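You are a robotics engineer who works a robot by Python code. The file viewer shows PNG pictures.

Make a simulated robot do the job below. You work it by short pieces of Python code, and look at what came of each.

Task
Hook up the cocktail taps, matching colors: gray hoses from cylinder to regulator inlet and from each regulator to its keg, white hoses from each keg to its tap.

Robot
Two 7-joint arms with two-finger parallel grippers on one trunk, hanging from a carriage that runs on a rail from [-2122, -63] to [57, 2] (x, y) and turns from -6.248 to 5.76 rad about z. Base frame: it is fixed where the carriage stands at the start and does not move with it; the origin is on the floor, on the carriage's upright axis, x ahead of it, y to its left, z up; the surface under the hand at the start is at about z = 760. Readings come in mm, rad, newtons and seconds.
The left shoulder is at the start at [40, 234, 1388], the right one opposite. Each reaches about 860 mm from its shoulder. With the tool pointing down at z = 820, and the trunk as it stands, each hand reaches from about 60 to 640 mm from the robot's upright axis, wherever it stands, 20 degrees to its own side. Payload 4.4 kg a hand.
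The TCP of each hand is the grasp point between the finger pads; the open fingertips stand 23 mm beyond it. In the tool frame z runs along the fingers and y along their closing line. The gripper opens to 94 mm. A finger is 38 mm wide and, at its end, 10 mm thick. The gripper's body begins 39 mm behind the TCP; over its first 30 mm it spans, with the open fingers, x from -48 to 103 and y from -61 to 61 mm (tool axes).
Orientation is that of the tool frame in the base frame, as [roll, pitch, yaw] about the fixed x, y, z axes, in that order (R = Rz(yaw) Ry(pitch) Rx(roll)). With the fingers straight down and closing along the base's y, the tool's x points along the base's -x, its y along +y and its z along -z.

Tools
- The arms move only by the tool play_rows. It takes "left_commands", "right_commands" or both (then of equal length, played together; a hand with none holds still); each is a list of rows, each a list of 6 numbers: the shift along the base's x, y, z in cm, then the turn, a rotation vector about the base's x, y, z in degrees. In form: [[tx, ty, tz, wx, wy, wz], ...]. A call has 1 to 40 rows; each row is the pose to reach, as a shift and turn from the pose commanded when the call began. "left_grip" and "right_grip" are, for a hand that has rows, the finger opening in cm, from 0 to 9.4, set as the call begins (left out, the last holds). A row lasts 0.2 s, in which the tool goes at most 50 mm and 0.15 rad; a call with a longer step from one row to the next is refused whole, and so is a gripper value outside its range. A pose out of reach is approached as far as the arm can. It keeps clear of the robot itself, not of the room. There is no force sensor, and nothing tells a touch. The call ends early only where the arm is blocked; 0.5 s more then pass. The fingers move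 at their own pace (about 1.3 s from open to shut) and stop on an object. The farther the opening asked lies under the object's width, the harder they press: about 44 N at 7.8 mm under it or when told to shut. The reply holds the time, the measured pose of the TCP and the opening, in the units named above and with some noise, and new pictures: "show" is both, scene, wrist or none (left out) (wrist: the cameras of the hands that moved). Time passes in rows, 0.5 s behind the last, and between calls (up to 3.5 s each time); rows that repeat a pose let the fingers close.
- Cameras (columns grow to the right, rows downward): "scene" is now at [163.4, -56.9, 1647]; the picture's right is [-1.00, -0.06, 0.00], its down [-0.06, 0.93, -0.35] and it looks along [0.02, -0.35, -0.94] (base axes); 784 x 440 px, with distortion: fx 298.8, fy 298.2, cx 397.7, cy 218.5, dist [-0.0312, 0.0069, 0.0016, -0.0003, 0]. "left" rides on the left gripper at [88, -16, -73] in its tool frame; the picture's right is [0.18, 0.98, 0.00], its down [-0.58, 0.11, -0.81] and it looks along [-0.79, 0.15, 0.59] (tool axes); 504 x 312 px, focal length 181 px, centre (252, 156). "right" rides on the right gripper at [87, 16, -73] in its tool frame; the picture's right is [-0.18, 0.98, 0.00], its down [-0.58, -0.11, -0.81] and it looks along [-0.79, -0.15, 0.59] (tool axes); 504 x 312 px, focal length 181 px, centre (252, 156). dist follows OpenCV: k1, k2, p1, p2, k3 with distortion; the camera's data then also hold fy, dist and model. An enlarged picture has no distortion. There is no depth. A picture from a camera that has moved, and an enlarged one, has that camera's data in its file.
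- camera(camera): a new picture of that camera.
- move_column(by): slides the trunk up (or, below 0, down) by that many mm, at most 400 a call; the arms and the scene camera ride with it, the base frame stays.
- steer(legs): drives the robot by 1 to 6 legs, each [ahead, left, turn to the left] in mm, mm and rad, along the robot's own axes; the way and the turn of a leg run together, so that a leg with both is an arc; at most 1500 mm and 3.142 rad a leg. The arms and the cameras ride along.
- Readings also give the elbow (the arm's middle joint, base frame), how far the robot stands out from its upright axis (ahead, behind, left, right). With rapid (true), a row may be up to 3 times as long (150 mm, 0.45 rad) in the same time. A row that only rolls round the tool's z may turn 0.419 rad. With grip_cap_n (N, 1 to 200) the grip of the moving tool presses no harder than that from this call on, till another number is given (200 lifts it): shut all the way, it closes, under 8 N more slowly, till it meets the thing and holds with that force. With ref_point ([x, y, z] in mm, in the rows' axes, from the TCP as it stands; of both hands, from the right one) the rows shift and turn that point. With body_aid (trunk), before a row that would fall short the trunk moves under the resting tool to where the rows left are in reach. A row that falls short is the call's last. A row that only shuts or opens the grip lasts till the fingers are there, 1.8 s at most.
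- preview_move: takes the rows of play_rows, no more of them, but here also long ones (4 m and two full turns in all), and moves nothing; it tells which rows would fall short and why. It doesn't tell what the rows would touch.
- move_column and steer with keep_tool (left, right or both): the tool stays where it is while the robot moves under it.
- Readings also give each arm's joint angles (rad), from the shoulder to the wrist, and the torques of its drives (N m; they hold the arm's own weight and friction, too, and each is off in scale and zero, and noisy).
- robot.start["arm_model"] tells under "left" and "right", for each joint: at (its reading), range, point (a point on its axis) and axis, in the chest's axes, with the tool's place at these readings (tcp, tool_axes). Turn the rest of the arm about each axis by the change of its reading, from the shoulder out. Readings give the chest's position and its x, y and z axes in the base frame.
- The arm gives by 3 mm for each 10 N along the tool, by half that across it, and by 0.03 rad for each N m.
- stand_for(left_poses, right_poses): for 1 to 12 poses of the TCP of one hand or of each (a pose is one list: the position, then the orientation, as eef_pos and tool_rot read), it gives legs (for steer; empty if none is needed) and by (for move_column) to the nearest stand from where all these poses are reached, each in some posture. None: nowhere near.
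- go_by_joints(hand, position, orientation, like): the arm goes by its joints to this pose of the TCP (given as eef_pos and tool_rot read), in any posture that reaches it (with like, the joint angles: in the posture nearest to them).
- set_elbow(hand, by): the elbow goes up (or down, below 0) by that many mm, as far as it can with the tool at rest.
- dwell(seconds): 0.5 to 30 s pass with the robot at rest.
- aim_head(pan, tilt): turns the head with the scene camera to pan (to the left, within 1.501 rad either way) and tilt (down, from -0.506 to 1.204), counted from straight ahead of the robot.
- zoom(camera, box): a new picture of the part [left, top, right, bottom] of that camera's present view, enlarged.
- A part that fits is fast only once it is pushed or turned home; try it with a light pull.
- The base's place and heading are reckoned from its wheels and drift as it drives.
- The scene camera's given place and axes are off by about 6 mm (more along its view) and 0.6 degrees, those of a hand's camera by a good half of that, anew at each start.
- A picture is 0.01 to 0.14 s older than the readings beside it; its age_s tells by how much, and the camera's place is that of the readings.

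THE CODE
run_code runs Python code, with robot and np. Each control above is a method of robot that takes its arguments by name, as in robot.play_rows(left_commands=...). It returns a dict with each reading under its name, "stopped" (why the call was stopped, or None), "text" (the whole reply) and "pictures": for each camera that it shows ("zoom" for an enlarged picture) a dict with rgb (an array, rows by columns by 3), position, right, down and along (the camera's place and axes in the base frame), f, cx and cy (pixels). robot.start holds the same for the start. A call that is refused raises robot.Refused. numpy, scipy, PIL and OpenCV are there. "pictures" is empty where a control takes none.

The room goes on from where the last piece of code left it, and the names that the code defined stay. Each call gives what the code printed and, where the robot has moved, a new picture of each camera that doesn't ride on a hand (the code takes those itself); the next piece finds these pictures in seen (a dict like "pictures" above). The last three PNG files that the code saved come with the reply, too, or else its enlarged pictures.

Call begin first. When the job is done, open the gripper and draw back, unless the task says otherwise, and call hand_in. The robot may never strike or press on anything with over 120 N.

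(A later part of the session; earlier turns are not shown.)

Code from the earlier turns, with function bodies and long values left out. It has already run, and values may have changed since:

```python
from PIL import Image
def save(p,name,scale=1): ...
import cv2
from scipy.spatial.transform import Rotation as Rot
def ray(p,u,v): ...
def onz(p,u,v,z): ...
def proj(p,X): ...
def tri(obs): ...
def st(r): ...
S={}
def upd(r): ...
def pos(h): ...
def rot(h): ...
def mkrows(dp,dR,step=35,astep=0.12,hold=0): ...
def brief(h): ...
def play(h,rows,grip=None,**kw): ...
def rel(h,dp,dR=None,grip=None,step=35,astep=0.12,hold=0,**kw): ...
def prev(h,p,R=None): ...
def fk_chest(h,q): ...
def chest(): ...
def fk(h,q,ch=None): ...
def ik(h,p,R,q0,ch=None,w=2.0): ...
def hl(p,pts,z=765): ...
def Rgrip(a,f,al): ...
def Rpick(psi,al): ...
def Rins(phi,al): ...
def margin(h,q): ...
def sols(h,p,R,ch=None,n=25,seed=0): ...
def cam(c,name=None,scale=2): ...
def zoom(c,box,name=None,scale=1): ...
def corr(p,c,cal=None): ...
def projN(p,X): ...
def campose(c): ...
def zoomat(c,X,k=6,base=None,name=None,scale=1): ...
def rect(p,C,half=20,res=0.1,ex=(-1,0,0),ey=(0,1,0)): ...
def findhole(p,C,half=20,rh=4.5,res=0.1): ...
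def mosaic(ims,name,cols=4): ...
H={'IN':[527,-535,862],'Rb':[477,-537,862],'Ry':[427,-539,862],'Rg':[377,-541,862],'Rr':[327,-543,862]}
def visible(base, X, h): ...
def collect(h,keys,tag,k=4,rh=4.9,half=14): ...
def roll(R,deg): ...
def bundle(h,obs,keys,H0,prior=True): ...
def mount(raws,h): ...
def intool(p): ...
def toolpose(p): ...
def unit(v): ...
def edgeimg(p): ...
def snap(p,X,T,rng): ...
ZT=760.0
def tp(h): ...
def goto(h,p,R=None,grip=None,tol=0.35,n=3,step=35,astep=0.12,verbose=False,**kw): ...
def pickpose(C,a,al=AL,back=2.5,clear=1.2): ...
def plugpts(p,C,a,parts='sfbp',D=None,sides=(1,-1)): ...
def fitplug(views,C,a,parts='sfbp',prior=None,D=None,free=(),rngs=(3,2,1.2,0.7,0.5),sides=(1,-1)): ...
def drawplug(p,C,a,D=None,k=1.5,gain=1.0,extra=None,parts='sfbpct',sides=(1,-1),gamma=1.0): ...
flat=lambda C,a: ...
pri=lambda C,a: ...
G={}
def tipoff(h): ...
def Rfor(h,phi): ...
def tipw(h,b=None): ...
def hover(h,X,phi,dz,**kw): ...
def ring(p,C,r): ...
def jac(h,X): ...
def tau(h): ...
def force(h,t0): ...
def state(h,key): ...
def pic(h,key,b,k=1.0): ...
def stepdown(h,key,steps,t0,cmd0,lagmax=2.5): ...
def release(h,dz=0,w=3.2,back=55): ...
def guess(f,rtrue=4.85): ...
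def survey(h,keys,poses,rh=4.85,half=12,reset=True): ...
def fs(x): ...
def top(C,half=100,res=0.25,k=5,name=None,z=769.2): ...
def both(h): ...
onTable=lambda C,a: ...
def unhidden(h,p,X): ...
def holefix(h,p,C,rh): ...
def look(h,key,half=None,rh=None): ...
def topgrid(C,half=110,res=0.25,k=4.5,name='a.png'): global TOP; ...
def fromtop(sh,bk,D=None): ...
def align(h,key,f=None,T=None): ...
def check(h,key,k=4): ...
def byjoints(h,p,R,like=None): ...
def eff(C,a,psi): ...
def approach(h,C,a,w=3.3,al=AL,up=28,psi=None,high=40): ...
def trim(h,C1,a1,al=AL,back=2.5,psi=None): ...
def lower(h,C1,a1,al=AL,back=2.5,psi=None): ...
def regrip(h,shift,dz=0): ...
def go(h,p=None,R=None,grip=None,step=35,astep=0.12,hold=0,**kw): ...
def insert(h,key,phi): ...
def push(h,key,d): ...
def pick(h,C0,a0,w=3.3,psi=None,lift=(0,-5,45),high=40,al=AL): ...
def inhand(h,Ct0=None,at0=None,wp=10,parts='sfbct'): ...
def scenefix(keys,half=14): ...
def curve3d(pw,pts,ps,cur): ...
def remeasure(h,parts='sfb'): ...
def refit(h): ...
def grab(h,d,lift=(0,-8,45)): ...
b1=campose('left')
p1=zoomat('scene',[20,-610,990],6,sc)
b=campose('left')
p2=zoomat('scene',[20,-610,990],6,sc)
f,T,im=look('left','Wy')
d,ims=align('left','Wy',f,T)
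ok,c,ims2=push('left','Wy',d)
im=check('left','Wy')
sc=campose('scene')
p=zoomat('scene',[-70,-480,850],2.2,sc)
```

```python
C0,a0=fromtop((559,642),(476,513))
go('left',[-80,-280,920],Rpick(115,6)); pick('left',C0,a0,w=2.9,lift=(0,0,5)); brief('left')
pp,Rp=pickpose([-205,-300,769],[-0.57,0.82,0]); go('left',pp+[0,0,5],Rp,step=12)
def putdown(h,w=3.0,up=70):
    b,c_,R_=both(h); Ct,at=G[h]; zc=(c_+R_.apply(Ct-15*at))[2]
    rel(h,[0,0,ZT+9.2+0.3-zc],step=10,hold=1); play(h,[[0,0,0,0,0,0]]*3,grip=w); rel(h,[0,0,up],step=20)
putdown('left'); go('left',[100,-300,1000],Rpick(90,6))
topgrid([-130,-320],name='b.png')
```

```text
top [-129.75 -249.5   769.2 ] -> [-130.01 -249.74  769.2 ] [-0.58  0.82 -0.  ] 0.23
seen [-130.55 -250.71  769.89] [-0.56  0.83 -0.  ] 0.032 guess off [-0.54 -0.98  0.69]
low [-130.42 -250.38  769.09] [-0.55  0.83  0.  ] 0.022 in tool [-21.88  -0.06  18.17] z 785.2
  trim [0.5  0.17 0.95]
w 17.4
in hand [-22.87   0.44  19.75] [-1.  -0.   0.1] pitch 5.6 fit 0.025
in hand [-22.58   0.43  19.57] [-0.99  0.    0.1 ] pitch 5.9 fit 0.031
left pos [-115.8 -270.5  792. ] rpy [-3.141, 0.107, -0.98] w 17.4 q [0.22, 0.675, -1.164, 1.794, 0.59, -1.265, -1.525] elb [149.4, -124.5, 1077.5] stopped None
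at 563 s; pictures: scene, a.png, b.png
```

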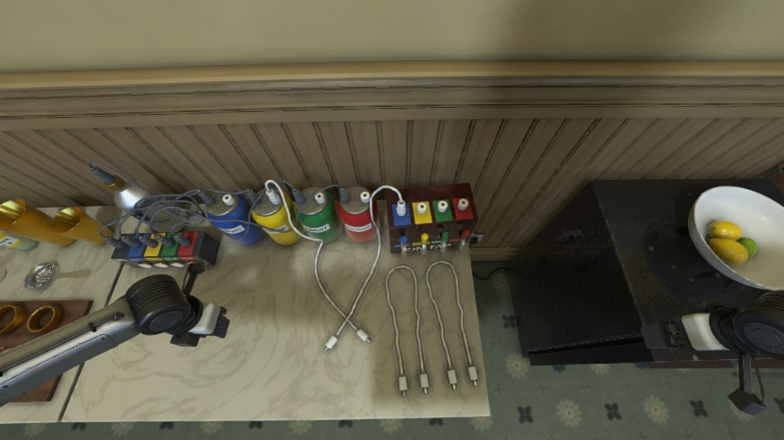

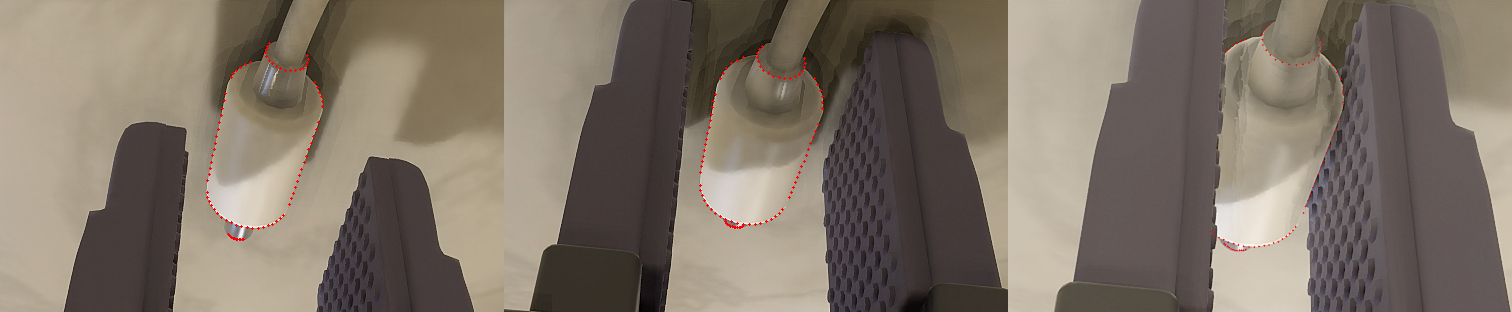

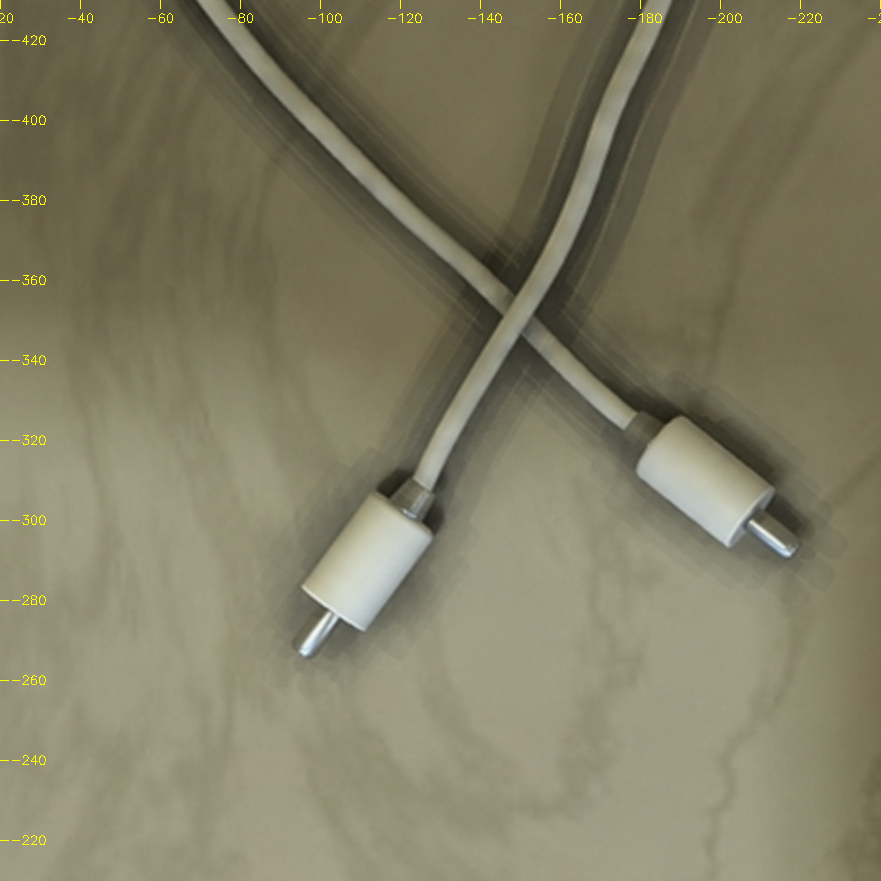

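```python
C0,a0=fromtop((334,610),(421,483))
go('left',[-80,-290,920],Rpick(60,6)); pick('left',C0,a0,w=3.1); brief('left')
go('left',[-60,-340,950],Rpick(65,6)); go('left',[90,-430,1020],Rins(-105,40)); hover('left',H['Wb']+np.array([0,90,0]),-100,22); brief('left')
sc=campose('scene'); p2=zoomat('scene',[-60,-520,900],2.4,sc); b=campose('left')
mosaic([p2['rgb'],cv2.resize(b['rgb'],None,fx=1.42,fy=1.42)],'b.png',2); zoomat('left',H['Wb']+np.array([0,0,10]),3,b,'c.png',1.5)
```

```text
top [-103.5 -277.5  769.2] -> [-102.93 -277.75  769.2 ] [ 0.6  0.8 -0. ] 0.1
seen [-101.84 -278.07  770.88] [0.59 0.81 0.01] 0.048 guess off [ 1.09 -0.32  1.68]
low [-101.69 -279.29  770.64] [0.59 0.81 0.01] 0.042 in tool [-20.3    0.51  20.36] z 787.5
  trim [-0.84 -1.19 -1.34]
w 17.2
in hand [-22.86   0.57  19.92] [-1.  -0.   0.1] pitch 5.5 fit 0.024
in hand [-22.58   0.56  19.76] [-0.99  0.    0.1 ] pitch 5.9 fit 0.018
left pos [-115.7 -304.1  830.9] rpy [-3.137, 0.105, -2.198] w 17.2 q [0.447, 0.686, -1.346, 1.852, 0.656, -1.412, -2.599] elb [151.9, -184.6, 1098.1] stopped None
left pos [ 172.  -524.3 1028.3] rpy [-3.122, -1.471, -1.765] w 17.2 q [-0.113, 0.787, -0.065, 1.627, -0.607, 0.098, -1.772] elb [201.1, -41.7, 1106.8] stopped None
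at 579 s; pictures: scene, a.png, b.png, c.png
```

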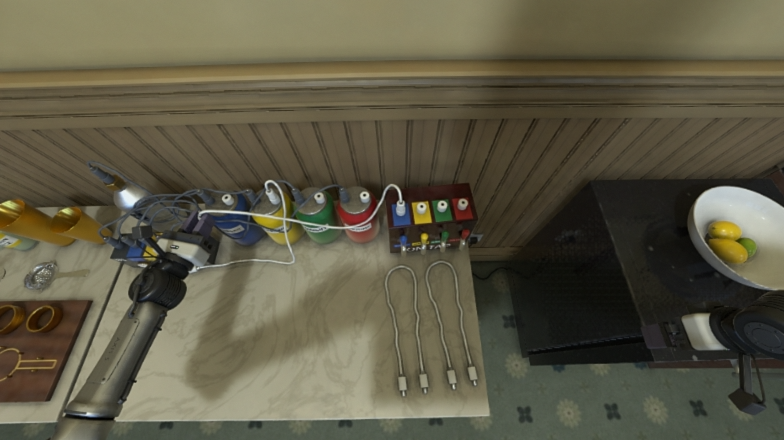

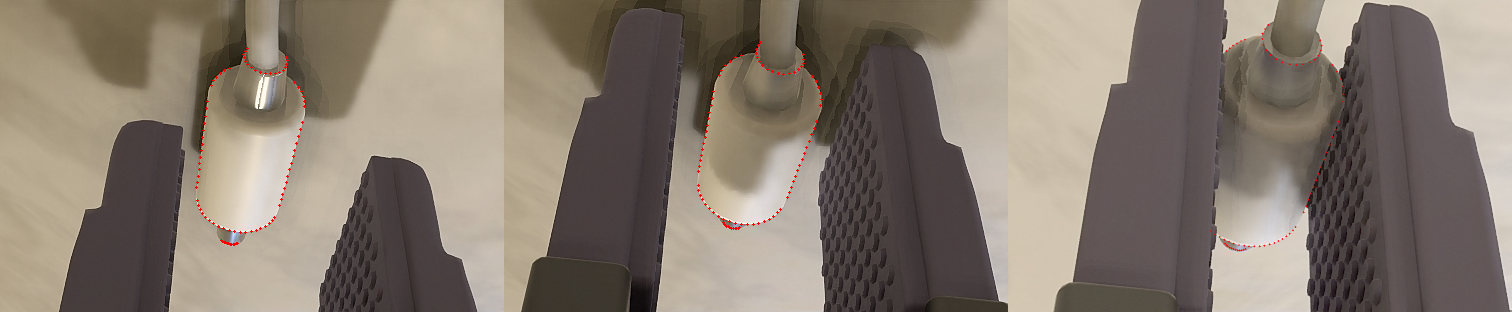

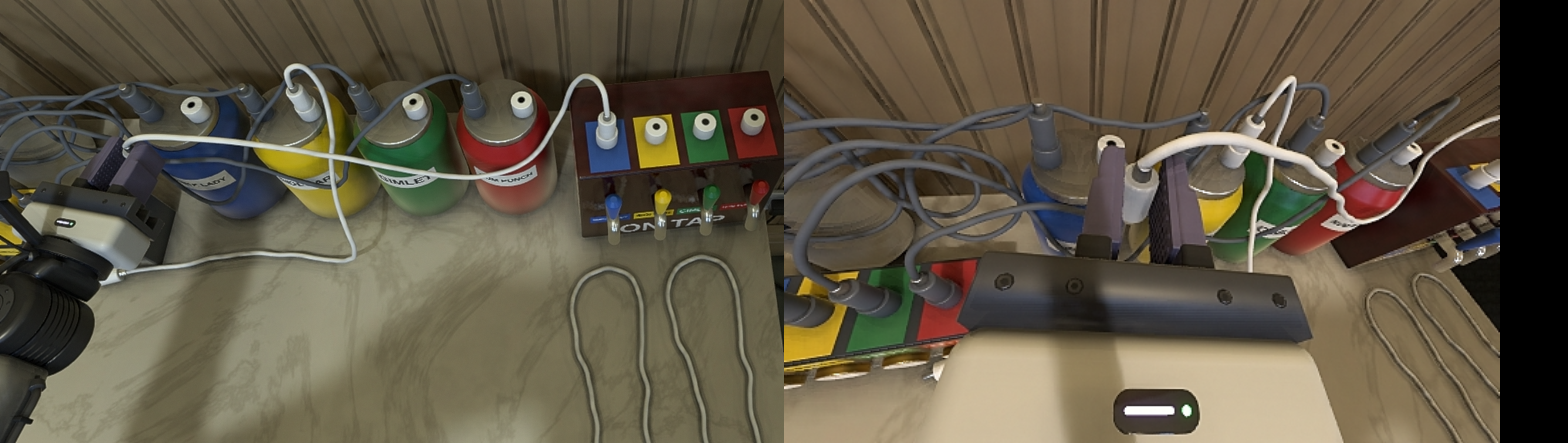

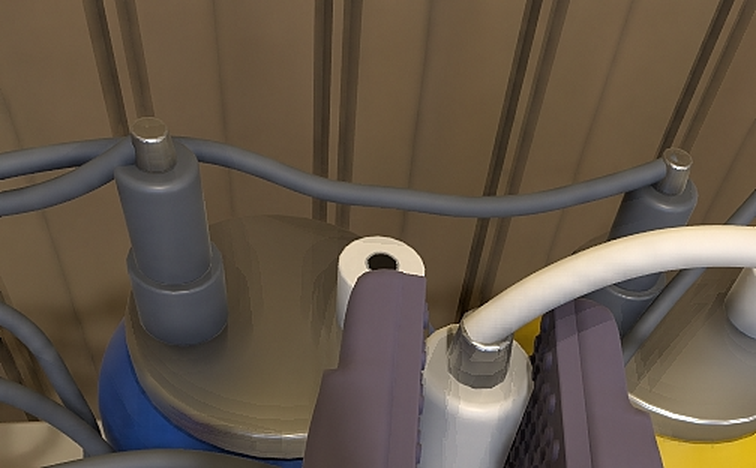

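```python
b=campose('left'); zw=zoomat('left',H['Wb']+np.array([0,0,10]),3,b)
sc=campose('scene'); ps2=zoomat('scene',H['Wb']+np.array([0,0,10]),6,sc,'a.png',1.5)
```

```text
at 579 s; pictures: a.png
```

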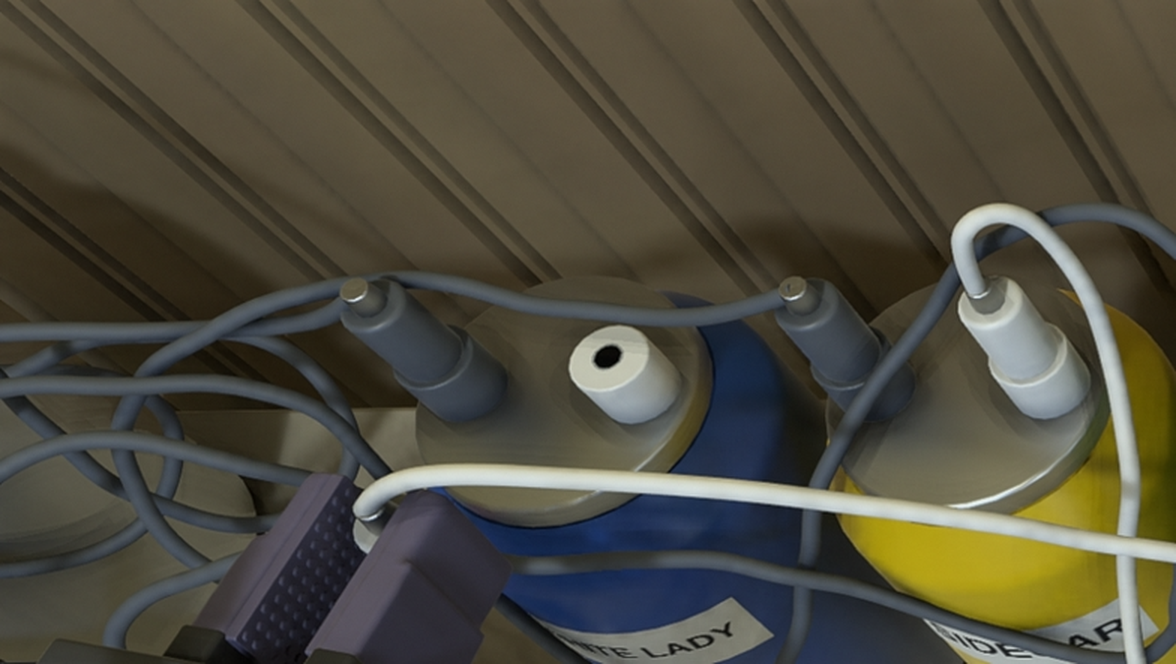

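```python
curve3d(zw,np.array([(300,182),(340,194),(385,199),(440,205),(500,207)])/1.5,ps2,np.array([(400,278),(440,282),(480,292),(530,303),(580,309),(630,315),(680,318),(730,312),(775,298)])/1.5)
remeasure('left')
hover('left',H['Wb']+np.array([0,30,0]),-96,11,step=15); hover('left',H['Wb'],-96,11,step=10,hold=1); brief('left')
refit('left'); f,T,im=look('left','Wb'); b=campose('left'); zz=zoomat('left',H['Wb']+np.array([0,0,20]),3,b)
sc=campose('scene'); ps3=zoomat('scene',H['Wb']+np.array([0,0,10]),6,sc,'b.png',1.2)
mosaic([im,zz['rgb'],b['rgb']],'a.png',3)
```

```text
[ 189.2  -638.02  989.47] [0.02 0.02]
   [ 179.11 -637.84  986.52] [0.01 0.01]
   [ 167.74 -636.    987.22] [0.04 0.04]
   [ 153.48 -634.21  987.55] [0.03 0.03]
   [ 137.95 -632.23  989.49] [0.01 0.01]
in hand [-21.76   0.46  19.31] [-0.99  0.    0.1 ] pitch 5.8 fit 0.041
G [-22.11   0.5   19.48] [-0.99  0.    0.1 ]
left pos [ 170.9 -615.6 1017. ] rpy [-3.14, -1.466, -1.675] w 17.2 q [0.213, 0.703, -0.248, 1.344, -0.651, 0.077, -1.766] elb [175.7, -131.5, 1096.2] stopped None
refit: tip moved [0.04 0.07 0.03] fit 0.026
hole [ 169.79 -631.82  969.93] n 40 score 0.58 fit 0.043 d [ -0.29  -0.13 -10.53] axis [  -0.5    0.6 -100. ]
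at 582 s; pictures: scene, b.png, a.png
```

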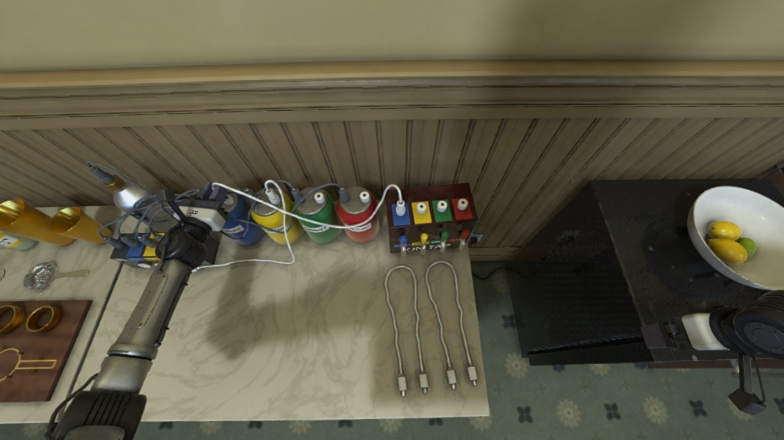

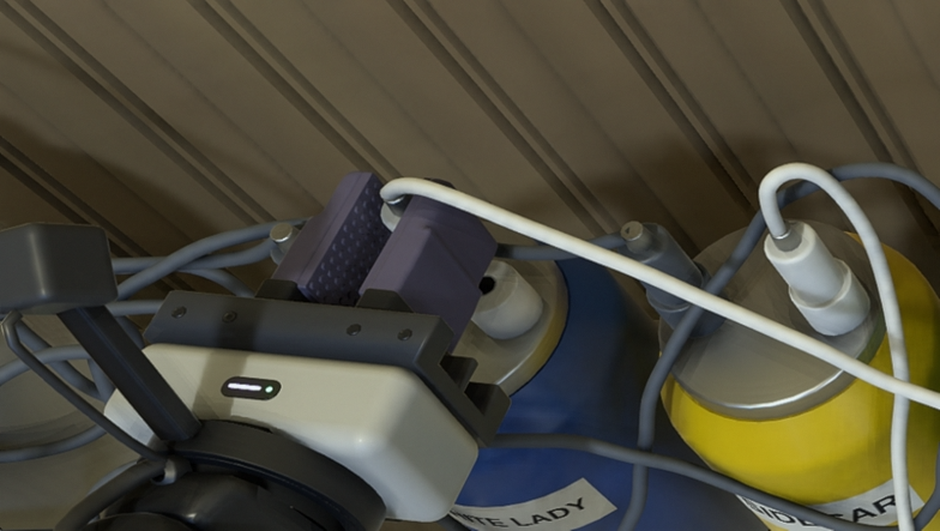

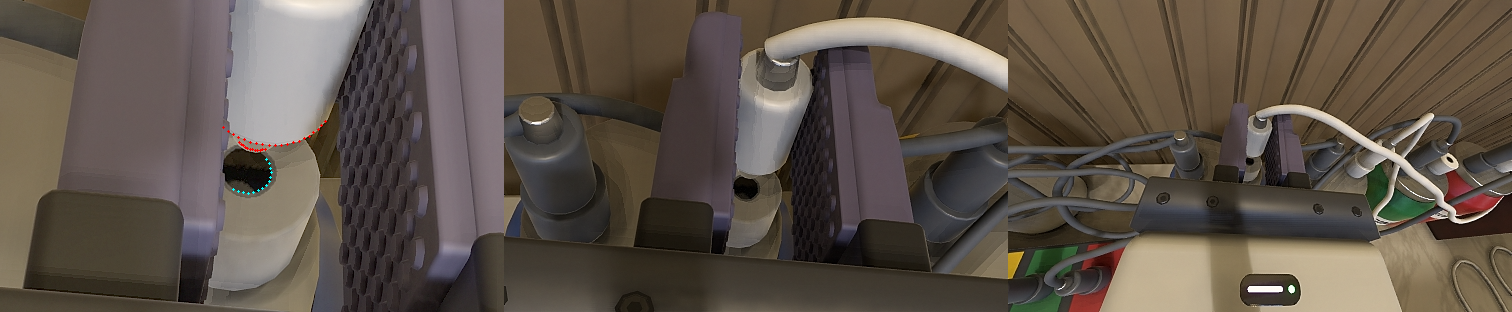

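```python
rel('left',[0,-30,0],step=8,hold=1); rel('left',[0,0,-17],step=8,hold=2); b=campose('left'); z0=zoomat('left',H['Wb']+np.array([0,-10,10]),2.5,b)
rel('left',[0,0,19],step=10); rel('left',[0,60,0],step=15)
hover('left',H['Wb']+np.array([-50,70,0]),-96,15,hold=1); b=campose('left'); zA=zoomat('left',H['Wb']+np.array([0,0,10]),3,b)
hover('left',H['Wb']+np.array([-45,5,0]),-96,70,hold=1); b=campose('left'); zB=zoomat('left',H['Wb']+np.array([0,0,10]),3,b)
mosaic([z0['rgb'],zA['rgb'],zB['rgb']],'a.png',3)
```

```text
at 589 s; pictures: scene, a.png
```

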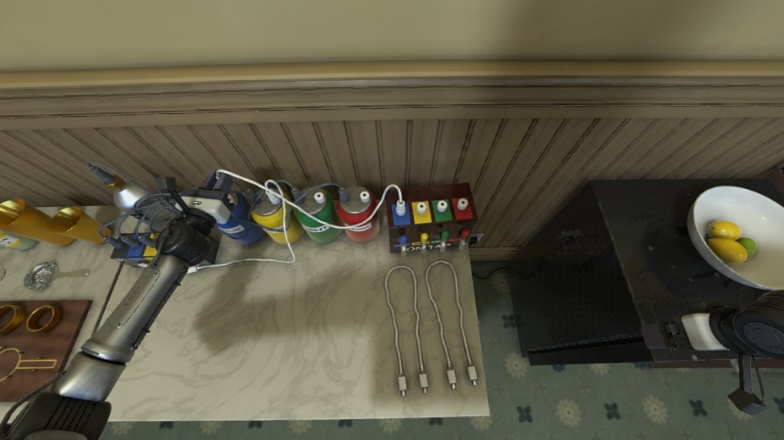

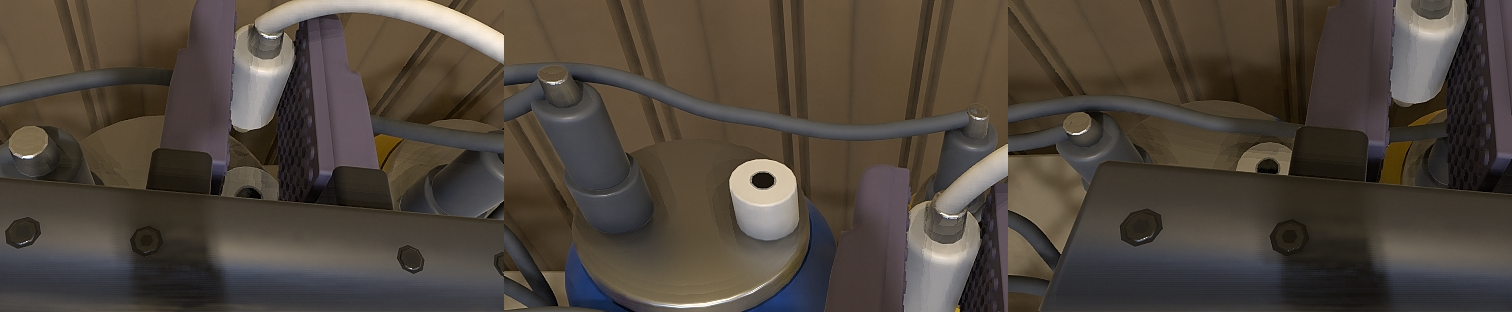

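```python
curve3d(zA,[(156,95),(206,112),(256,121),(296,127),(346,132)],zB,[(122,104),(162,113),(202,123),(252,128),(287,131),(392,133),(432,131)]); print(H['Wb'])
```

```text
[ 198.64 -641.8   993.1 ] [0.04 0.04]
   [ 183.47 -639.64  989.88] [0.06 0.06]
   [ 167.47 -638.61  988.83] [0.04 0.04]
   [ 154.38 -638.02  988.25] [0.17 0.17]
   [ 136.87 -638.    988.01] [0.18 0.18]
[ 169.3 -631.9  969.2]
at 589 s; pictures: none, as the robot has not moved
```

```python
H['Wb'][:2]=[169.7,-631.8]
hover('left',H['Wb']+np.array([-10,35,0]),-96,40); hover('left',H['Wb']+np.array([0,26,0]),-96,4,step=15,hold=1)
b,e=state('left','Wb'); print(e); rel('left',[-e[0],0,2.2-e[2]],hold=1); b,e=state('left','Wb'); print(e)
rel('left',[-e[0],-e[1],np.clip(2.2-e[2],-0.5,1)],step=5,hold=1); b,e=state('left','Wb'); print(e)
f,T,im=look('left','Wb'); b=campose('left'); zz=zoomat('left',H['Wb']+np.array([0,0,20]),3,b)
sc=campose('scene'); ps3=zoomat('scene',H['Wb']+np.array([0,0,10]),6,sc)
mosaic([im,zz['rgb'],ps3['rgb'][60:372,140:644]],'a.png',3)
```

```text
[-1.03 25.72  4.  ]
[-0.56 24.75  2.44]
[0.55 0.01 1.77]
hole [ 169.29 -631.61  969.79] n 38 score 0.6 fit 0.039 d [-1.05  0.27 -1.79] axis [  -0.3   -0.  -100. ]
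at 594 s; pictures: scene, a.png
```

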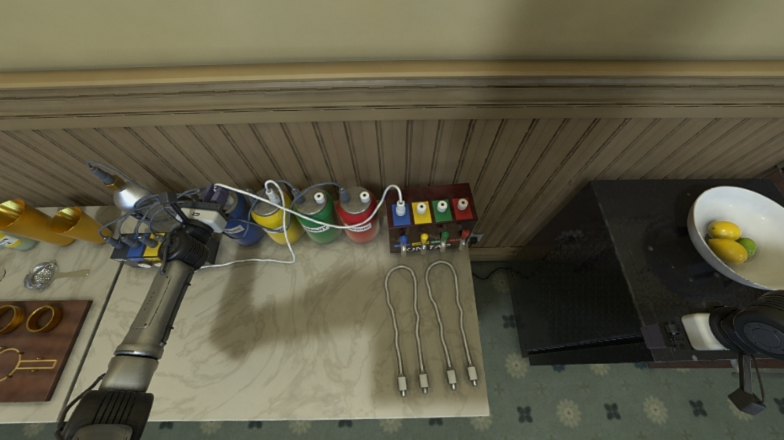

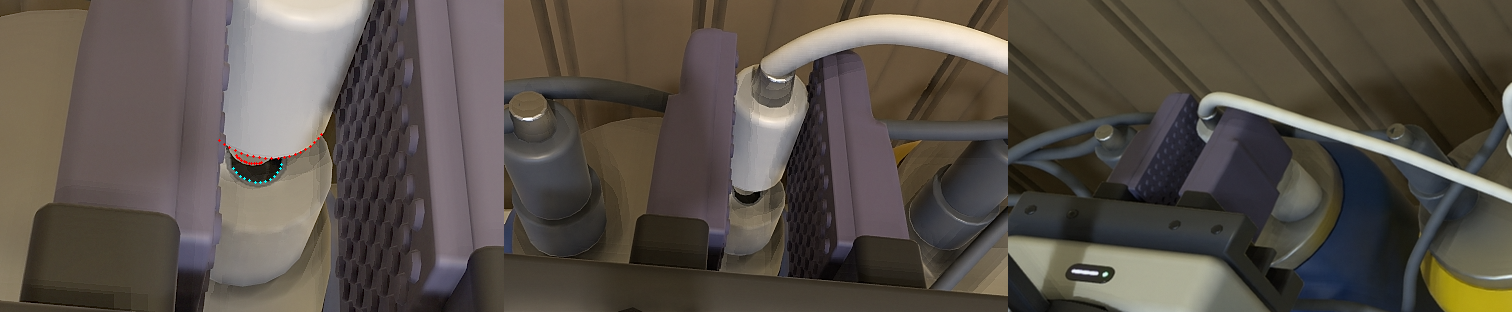

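```python
rel('left',[-0.9,0.2,0],hold=1); f,T,im=look('left','Wb'); d=f['X']-T
ok,c,ims2=push('left','Wb',d); mosaic([im]+ims2,'a.png',3); brief('left')
```

```text
hole [ 169.33 -631.61  969.74] n 37 score 0.6 fit 0.042 d [-0.87  0.1  -1.64] axis [  -0.3   -0.  -100. ]
  cmd -5.0 tip-hole [-0.76  0.37 -3.07] lag 1.9 F [ 0.01  0.22 -1.33]
  cmd -11.0 tip-hole [-0.9   0.71 -7.8 ] lag 3.2 F [ 0.47 -2.35 -5.68]
  cmd -19.5 tip-hole [ -1.61   1.09 -14.51] lag 5.0 F [  0.39  -9.17 -13.45]
  cmd -22.5 tip-hole [ -1.16   1.25 -14.47] lag 8.0 F [  2.39 -10.42 -20.54]
  cmd -12.7 tip-hole [ -1.21   1.42 -14.66] lag -2.0 F [-3.02 -1.62  1.97]
  cmd -20.7 tip-hole [ -1.77   1.16 -14.5 ] lag 6.2 F [  0.27  -4.5  -13.29]
  cmd -14.9 tip-hole [ -1.84   1.06 -14.19] lag 0.7 F [-1.28 -2.97 -0.94]
seat -14.5 holds
left pos [ 170.4 -613.3  992.2] rpy [-3.14, -1.475, -1.675] w 17.2 q [0.206, 0.621, -0.175, 1.265, -0.656, 0.159, -1.857] elb [151.5, -137.1, 1082.7] stopped None
at 601 s; pictures: scene, a.png
```

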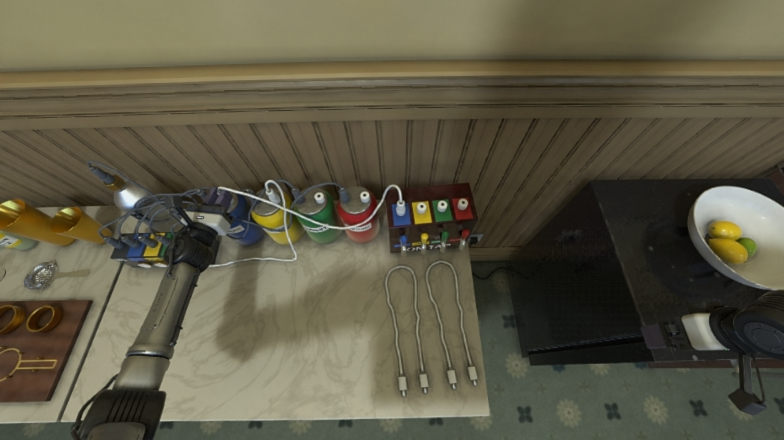

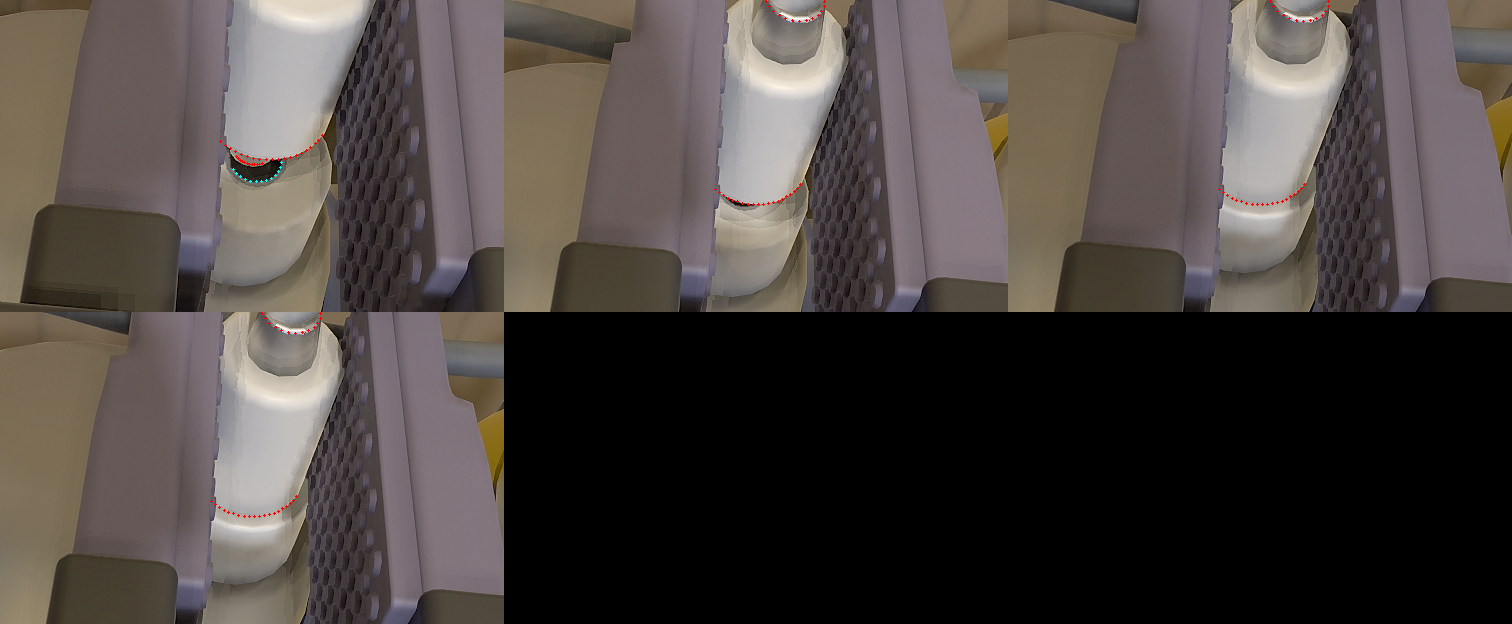

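```python
release('left',w=3.0); im=check('left','Wb'); 
go('left',[170,-420,1020],Rins(-95,20)); go('left',[100,-300,1020],Rins(-90,45)); byjoints('left',[-100,-260,1000],Rpick(90,6))
sc=campose('scene'); p=zoomat('scene',[60,-520,850],2.4,sc); mosaic([im,p['rgb']],'a.png',2)
topgrid([250,-480],half=130,res=0.3,k=4,name='b.png')
```

```text
like [ 0.69  0.92 -1.42  2.39  0.91 -1.58 -1.72] 0.02
left pos [ -98.9 -259.7 1000.5] rpy [3.137, 0.107, -1.57] w 30.3 q [0.675, 0.922, -1.403, 2.395, 0.911, -1.585, -1.726] elb [219.7, -202.5, 1182.5] stopped None
at 612 s; pictures: scene, a.png, b.png
```

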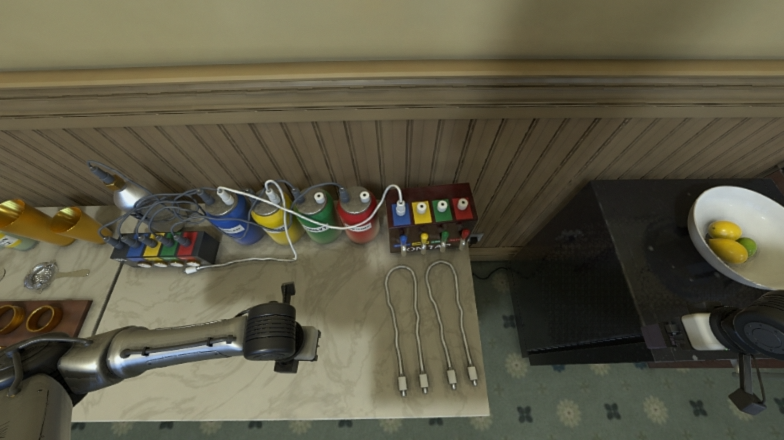

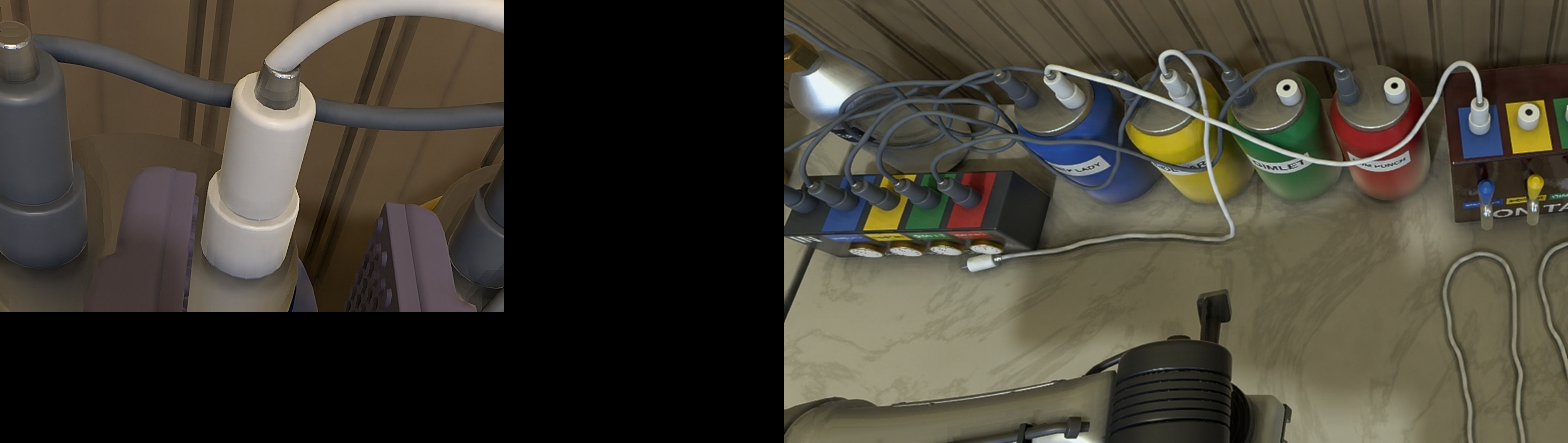

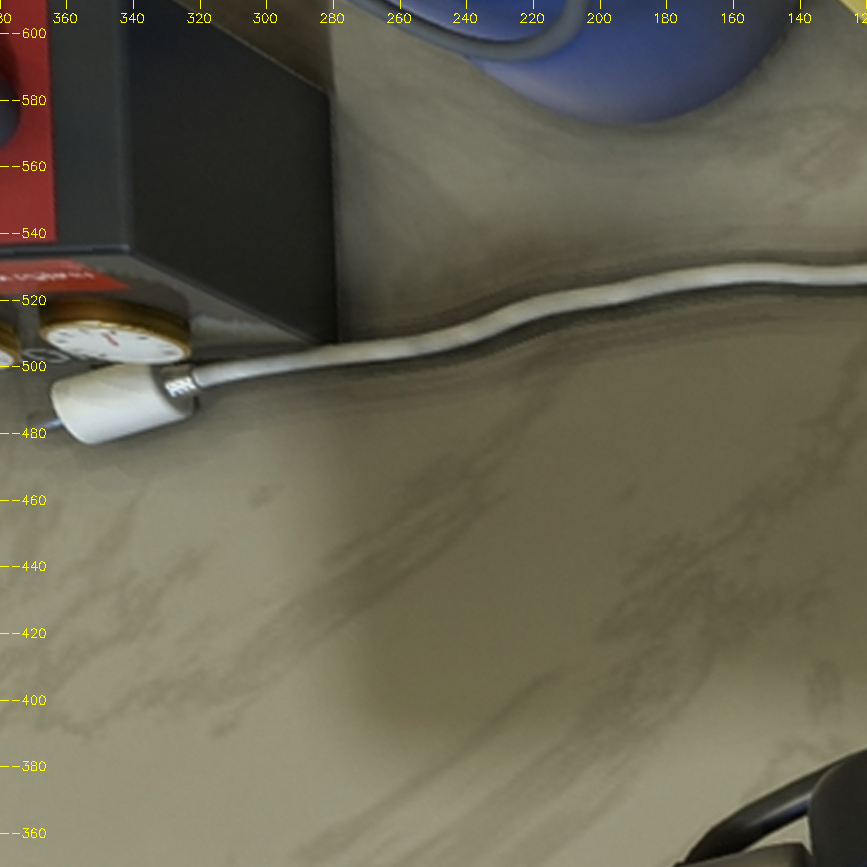

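```python
A0=chest()[1]
for xr in (-130,30):
    ch=(np.array([xr,0,1376.]),A0)
    for p_,psi in (([200,-487,785],12),([200,-420,785],25),([300,-330,785],35),([200,-487,785],190)):
        for seed in ([0.9,0.8,-1.9,1.4,1.0,-1.0,-2.6],[0.5,0.8,-1.4,1.4,-2.2,1.0,0.0],[0.5,0.8,-1.4,1.4,1.0,-1.0,-0.5]):
            q,e=ik('left',np.array(p_,float),Rpick(psi,3),seed,ch)
            if e<1: print(xr,p_,psi,q,round(margin('left',q),2),fk('left',q,ch)[2][3])
```

```text
-130 [200, -487, 785] 12 [ 0.75  0.64 -1.44  1.11 -2.09  1.   -0.78] 0.77 [ 305.65 -254.61 1144.4 ]
-130 [200, -487, 785] 12 [ 0.42  0.48 -0.68  1.11  0.62 -1.27  2.1 ] 0.74 [ 262.81 -196.29 1074.4 ]
-130 [200, -420, 785] 25 [ 0.66  0.77 -1.44  1.36 -2.19  1.01 -0.39] 0.67 [ 344.39 -215.68 1148.03]
-130 [300, -330, 785] 35 [ 1.19  0.85 -2.53  1.5   1.07 -0.42 -2.97] 0.03 [ 375.69 -268.44 1256.07]
-130 [300, -330, 785] 35 [ 0.51  1.03 -1.42  1.5  -2.19  0.85 -0.28] 0.67 [ 410.33 -145.13 1185.74]
-130 [300, -330, 785] 35 [ 1.2   0.84 -2.54  1.5   1.07 -0.42 -2.96] 0.03 [ 374.86 -269.66 1256.55]
-130 [200, -487, 785] 190 [ 0.76  0.67 -1.47  1.1   1.19 -0.9  -0.89] 1.07 [ 314.44 -252.94 1150.73]
-130 [200, -487, 785] 190 [ 0.47  0.56 -0.83  1.1  -2.31  1.15  2.07] 0.56 [ 286.15 -202.89 1091.58]
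-130 [200, -487, 785] 190 [ 0.69  0.66 -1.34  1.11  1.12 -0.95 -0.92] 1.05 [ 312.22 -241.97 1138.75]
30 [200, -487, 785] 12 [ 0.77  0.39 -1.5   1.12 -2.21  1.11 -0.5 ] 0.66 [ 381.48 -288.01 1121.54]
30 [200, -487, 785] 12 [ 0.41  0.2  -0.67  1.12  0.37 -1.39  2.26] 0.6 [ 323.21 -206.15 1045.39]
30 [200, -420, 785] 25 [ 1.09  0.39 -2.2   1.37  1.14 -0.8  -2.97] 0.03 [ 388.76 -342.58 1195.29]
30 [200, -420, 785] 25 [ 0.68  0.5  -1.49  1.37 -2.32  1.16 -0.12] 0.54 [ 418.87 -254.37 1110.76]
30 [200, -420, 785] 25 [ 1.09  0.39 -2.2   1.37  1.14 -0.8  -2.97] 0.03 [ 388.88 -342.46 1195.17]
30 [300, -330, 785] 35 [ 0.89  0.76 -1.99  1.65  0.83 -0.88 -2.82] 0.18 [ 504.37 -252.36 1182.23]
30 [300, -330, 785] 35 [ 0.52  0.8  -1.44  1.65 -2.41  1.09  0.07] 0.45 [ 512.76 -178.49 1131.52]
30 [300, -330, 785] 35 [ 1.09  0.66 -2.31  1.65  0.87 -0.72 -2.63] 0.25 [ 478.75 -300.1  1213.63]
30 [200, -487, 785] 190 [ 0.71  0.42 -1.38  1.14  0.93 -1.06 -0.62] 0.82 [ 392.64 -270.86 1110.82]
30 [200, -487, 785] 190 [ 0.44  0.28 -0.78  1.14 -2.58  1.29  2.26] 0.28 [ 350.7  -211.51 1054.3 ]
30 [200, -487, 785] 190 [ 0.72  0.42 -1.41  1.14  0.95 -1.05 -0.61] 0.83 [ 393.41 -273.86 1113.87]
at 612 s; pictures: none, as the robot has not moved
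```

```python
upd(robot.steer(legs=[[0,170,0]])); print(S['robot x, y, heading'],S['chest position'],S['stopped'])
go('left',[130,-330,950],Rpick(140,0),grip=9.4); go('left',[180,-430,900],Rpick(190,0)); go('left',[190,-470,830]); brief('left')
b=campose('left'); im,X=rect(b,[190,-500,763],70,0.2); 
c_,R_=toolpose(b); Image.fromarray(im).save('a.png'); save(b,'b.png',2)
```

```text
[-126.8, -1.9, -1.562] [-126.7, -3.3, 1374.2] None
left pos [ 189.2 -470.4  829.1] rpy [3.141, 0.005, 0.175] w 94.0 q [0.55, 0.709, -1.063, 1.377, 0.892, -1.208, -0.813] elb [330.6, -208.7, 1124.8] stopped None
at 619 s; pictures: scene, a.png, b.png
```

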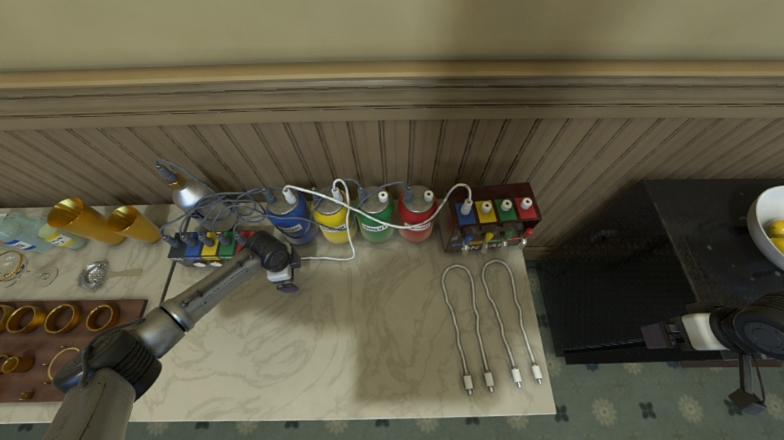

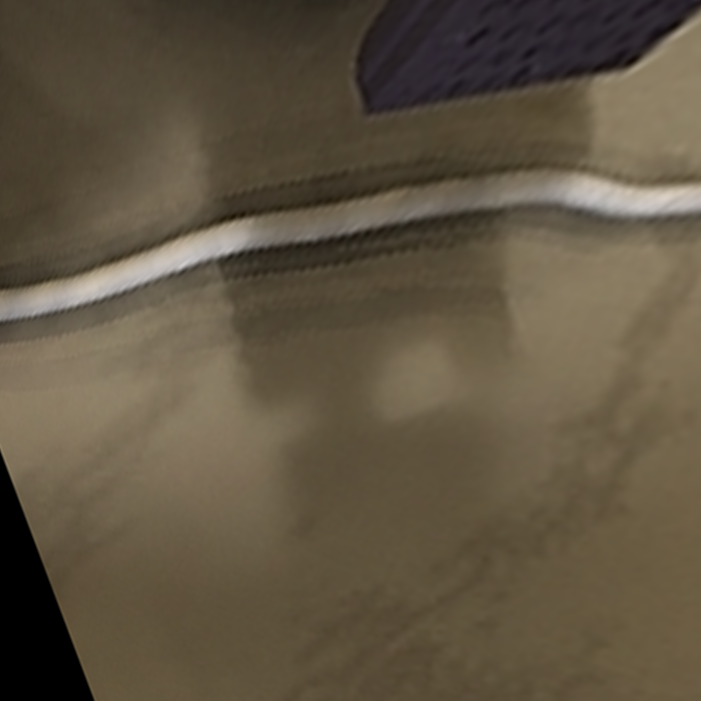

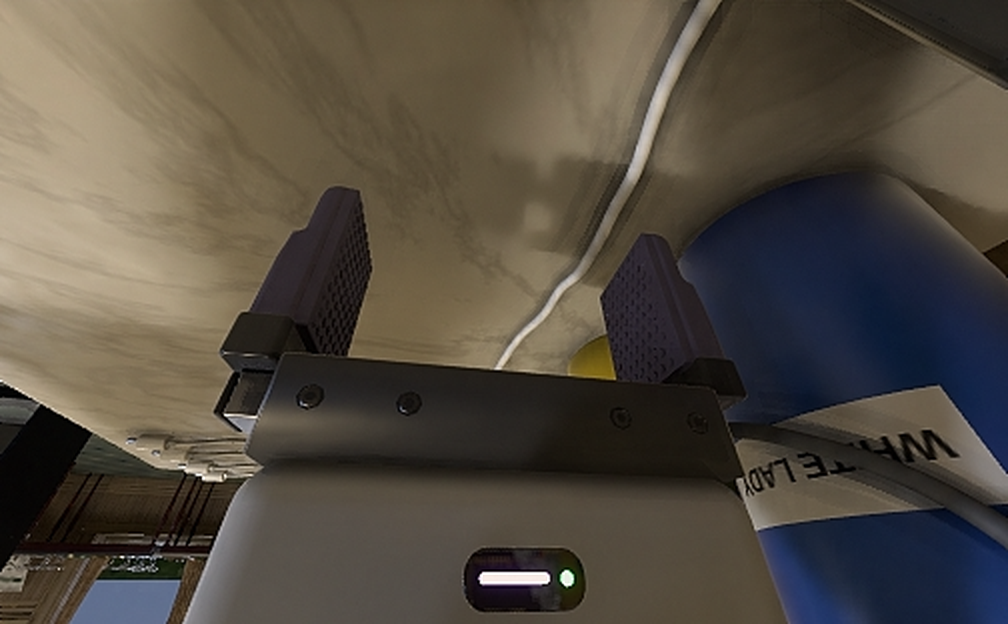

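```python
go('left',[190,-489,828],step=15); go('left',[190,-489,790],step=12); b,c_,R_=both('left'); rel('left',[0,0,784.5-c_[2]],hold=1); b=campose('left'); save(b,'a.png',1.5)
piv=np.array([-30,-520,0.]); p_start=pos('left'); rows=[]
for t in np.linspace(0,1,25)[1:]:
    Rz=Rot.from_rotvec([0,0,np.radians(50*t)]); dp=Rz.apply(p_start-piv)+piv-p_start; dp[2]=0
    rows.append([float(x) for x in [*(dp/10),0,0,40*t]])
print(robot.preview_move(left_commands=rows)['text']); play('left',rows+[rows[-1]]*2); brief('left')
sc=campose('scene'); p1=zoomat('scene',[120,-380,770],2.5,sc)
rel('left',[0,0,60],step=15,hold=8); go('left',[0,-330,1000],Rpick(150,0))
sc=campose('scene'); p2=zoomat('scene',[120,-380,770],2.5,sc); mosaic([p1['rgb'],p2['rgb']],'b.png',2)
```

```text
every row is in reach
left pos [  87.  -331.6  785.4] rpy [3.139, 0.006, 0.876] w 94.0 q [0.204, 0.625, -0.991, 1.672, 0.522, -1.274, 0.169] elb [308.6, -120.6, 1068.9] stopped None
at 632 s; pictures: scene, a.png, b.png
```

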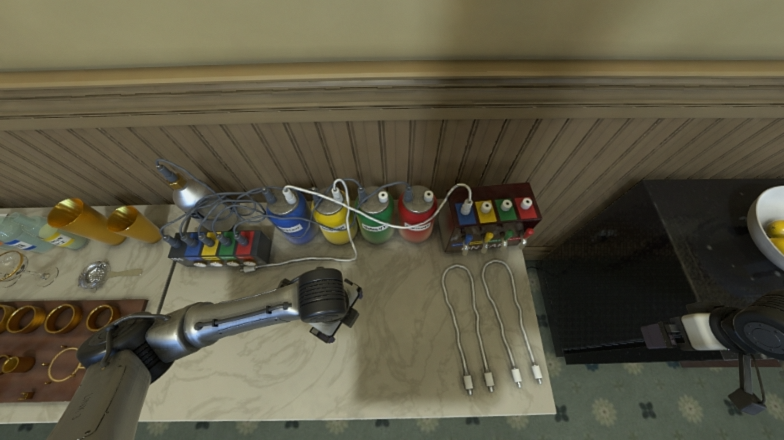

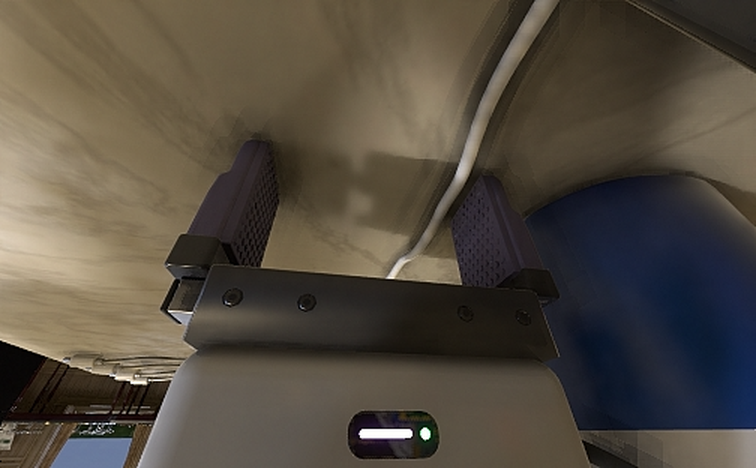

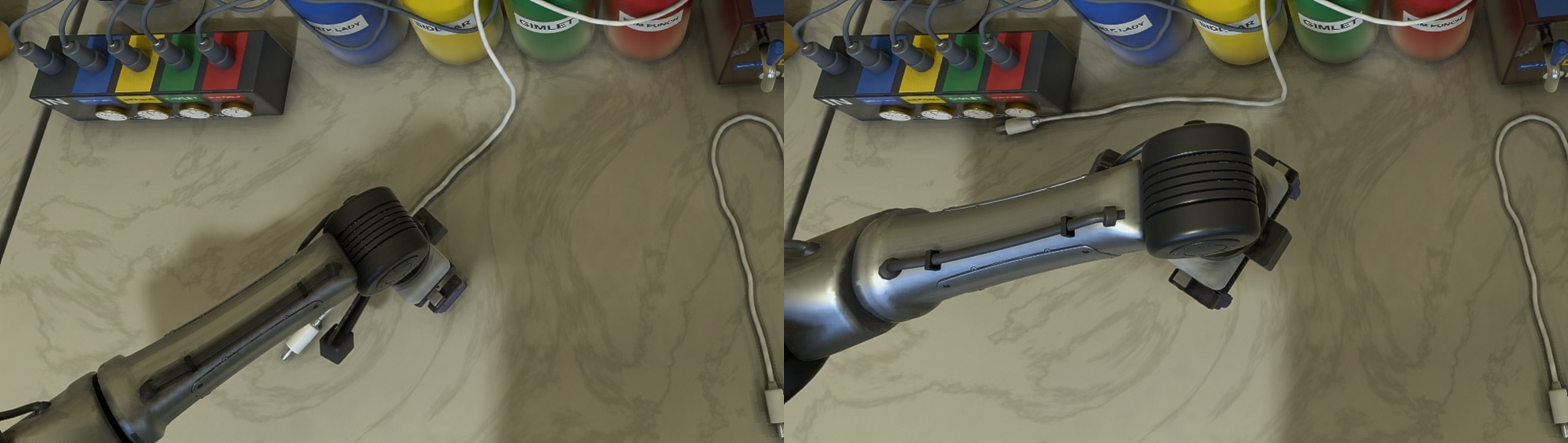

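```python
go('left',[130,-260,1020],Rpick(110,6))
byjoints('left',[130,-270,1020],Rpick(30,6),[0.6,1.0,-1.4,2.0,-2.1,1.2,-0.2])
go('left',[190,-420,900],Rpick(5,6)); go('left',[195,-470,830]); brief('left')
b=campose('left'); im,X=rect(b,[195,-500,763],70,0.2); Image.fromarray(im).save('a.png'); save(b,'b.png',2)
```

```text
like [ 0.69  1.07 -1.35  2.43 -2.23  1.62  0.28] 0.02
left pos [ 129.8 -269.9 1020.3] rpy [3.139, 0.107, -2.619] w 94.0 q [0.693, 1.066, -1.346, 2.429, -2.227, 1.618, 0.274] elb [421.7, -174.1, 1217.8] stopped None
left pos [ 195.  -471.6  829.7] rpy [-3.138, 0.104, -3.05] w 94.0 q [0.745, 0.738, -1.407, 1.377, -2.204, 1.152, -0.728] elb [342.4, -247.3, 1159.2] stopped None
at 642 s; pictures: scene, a.png, b.png
```

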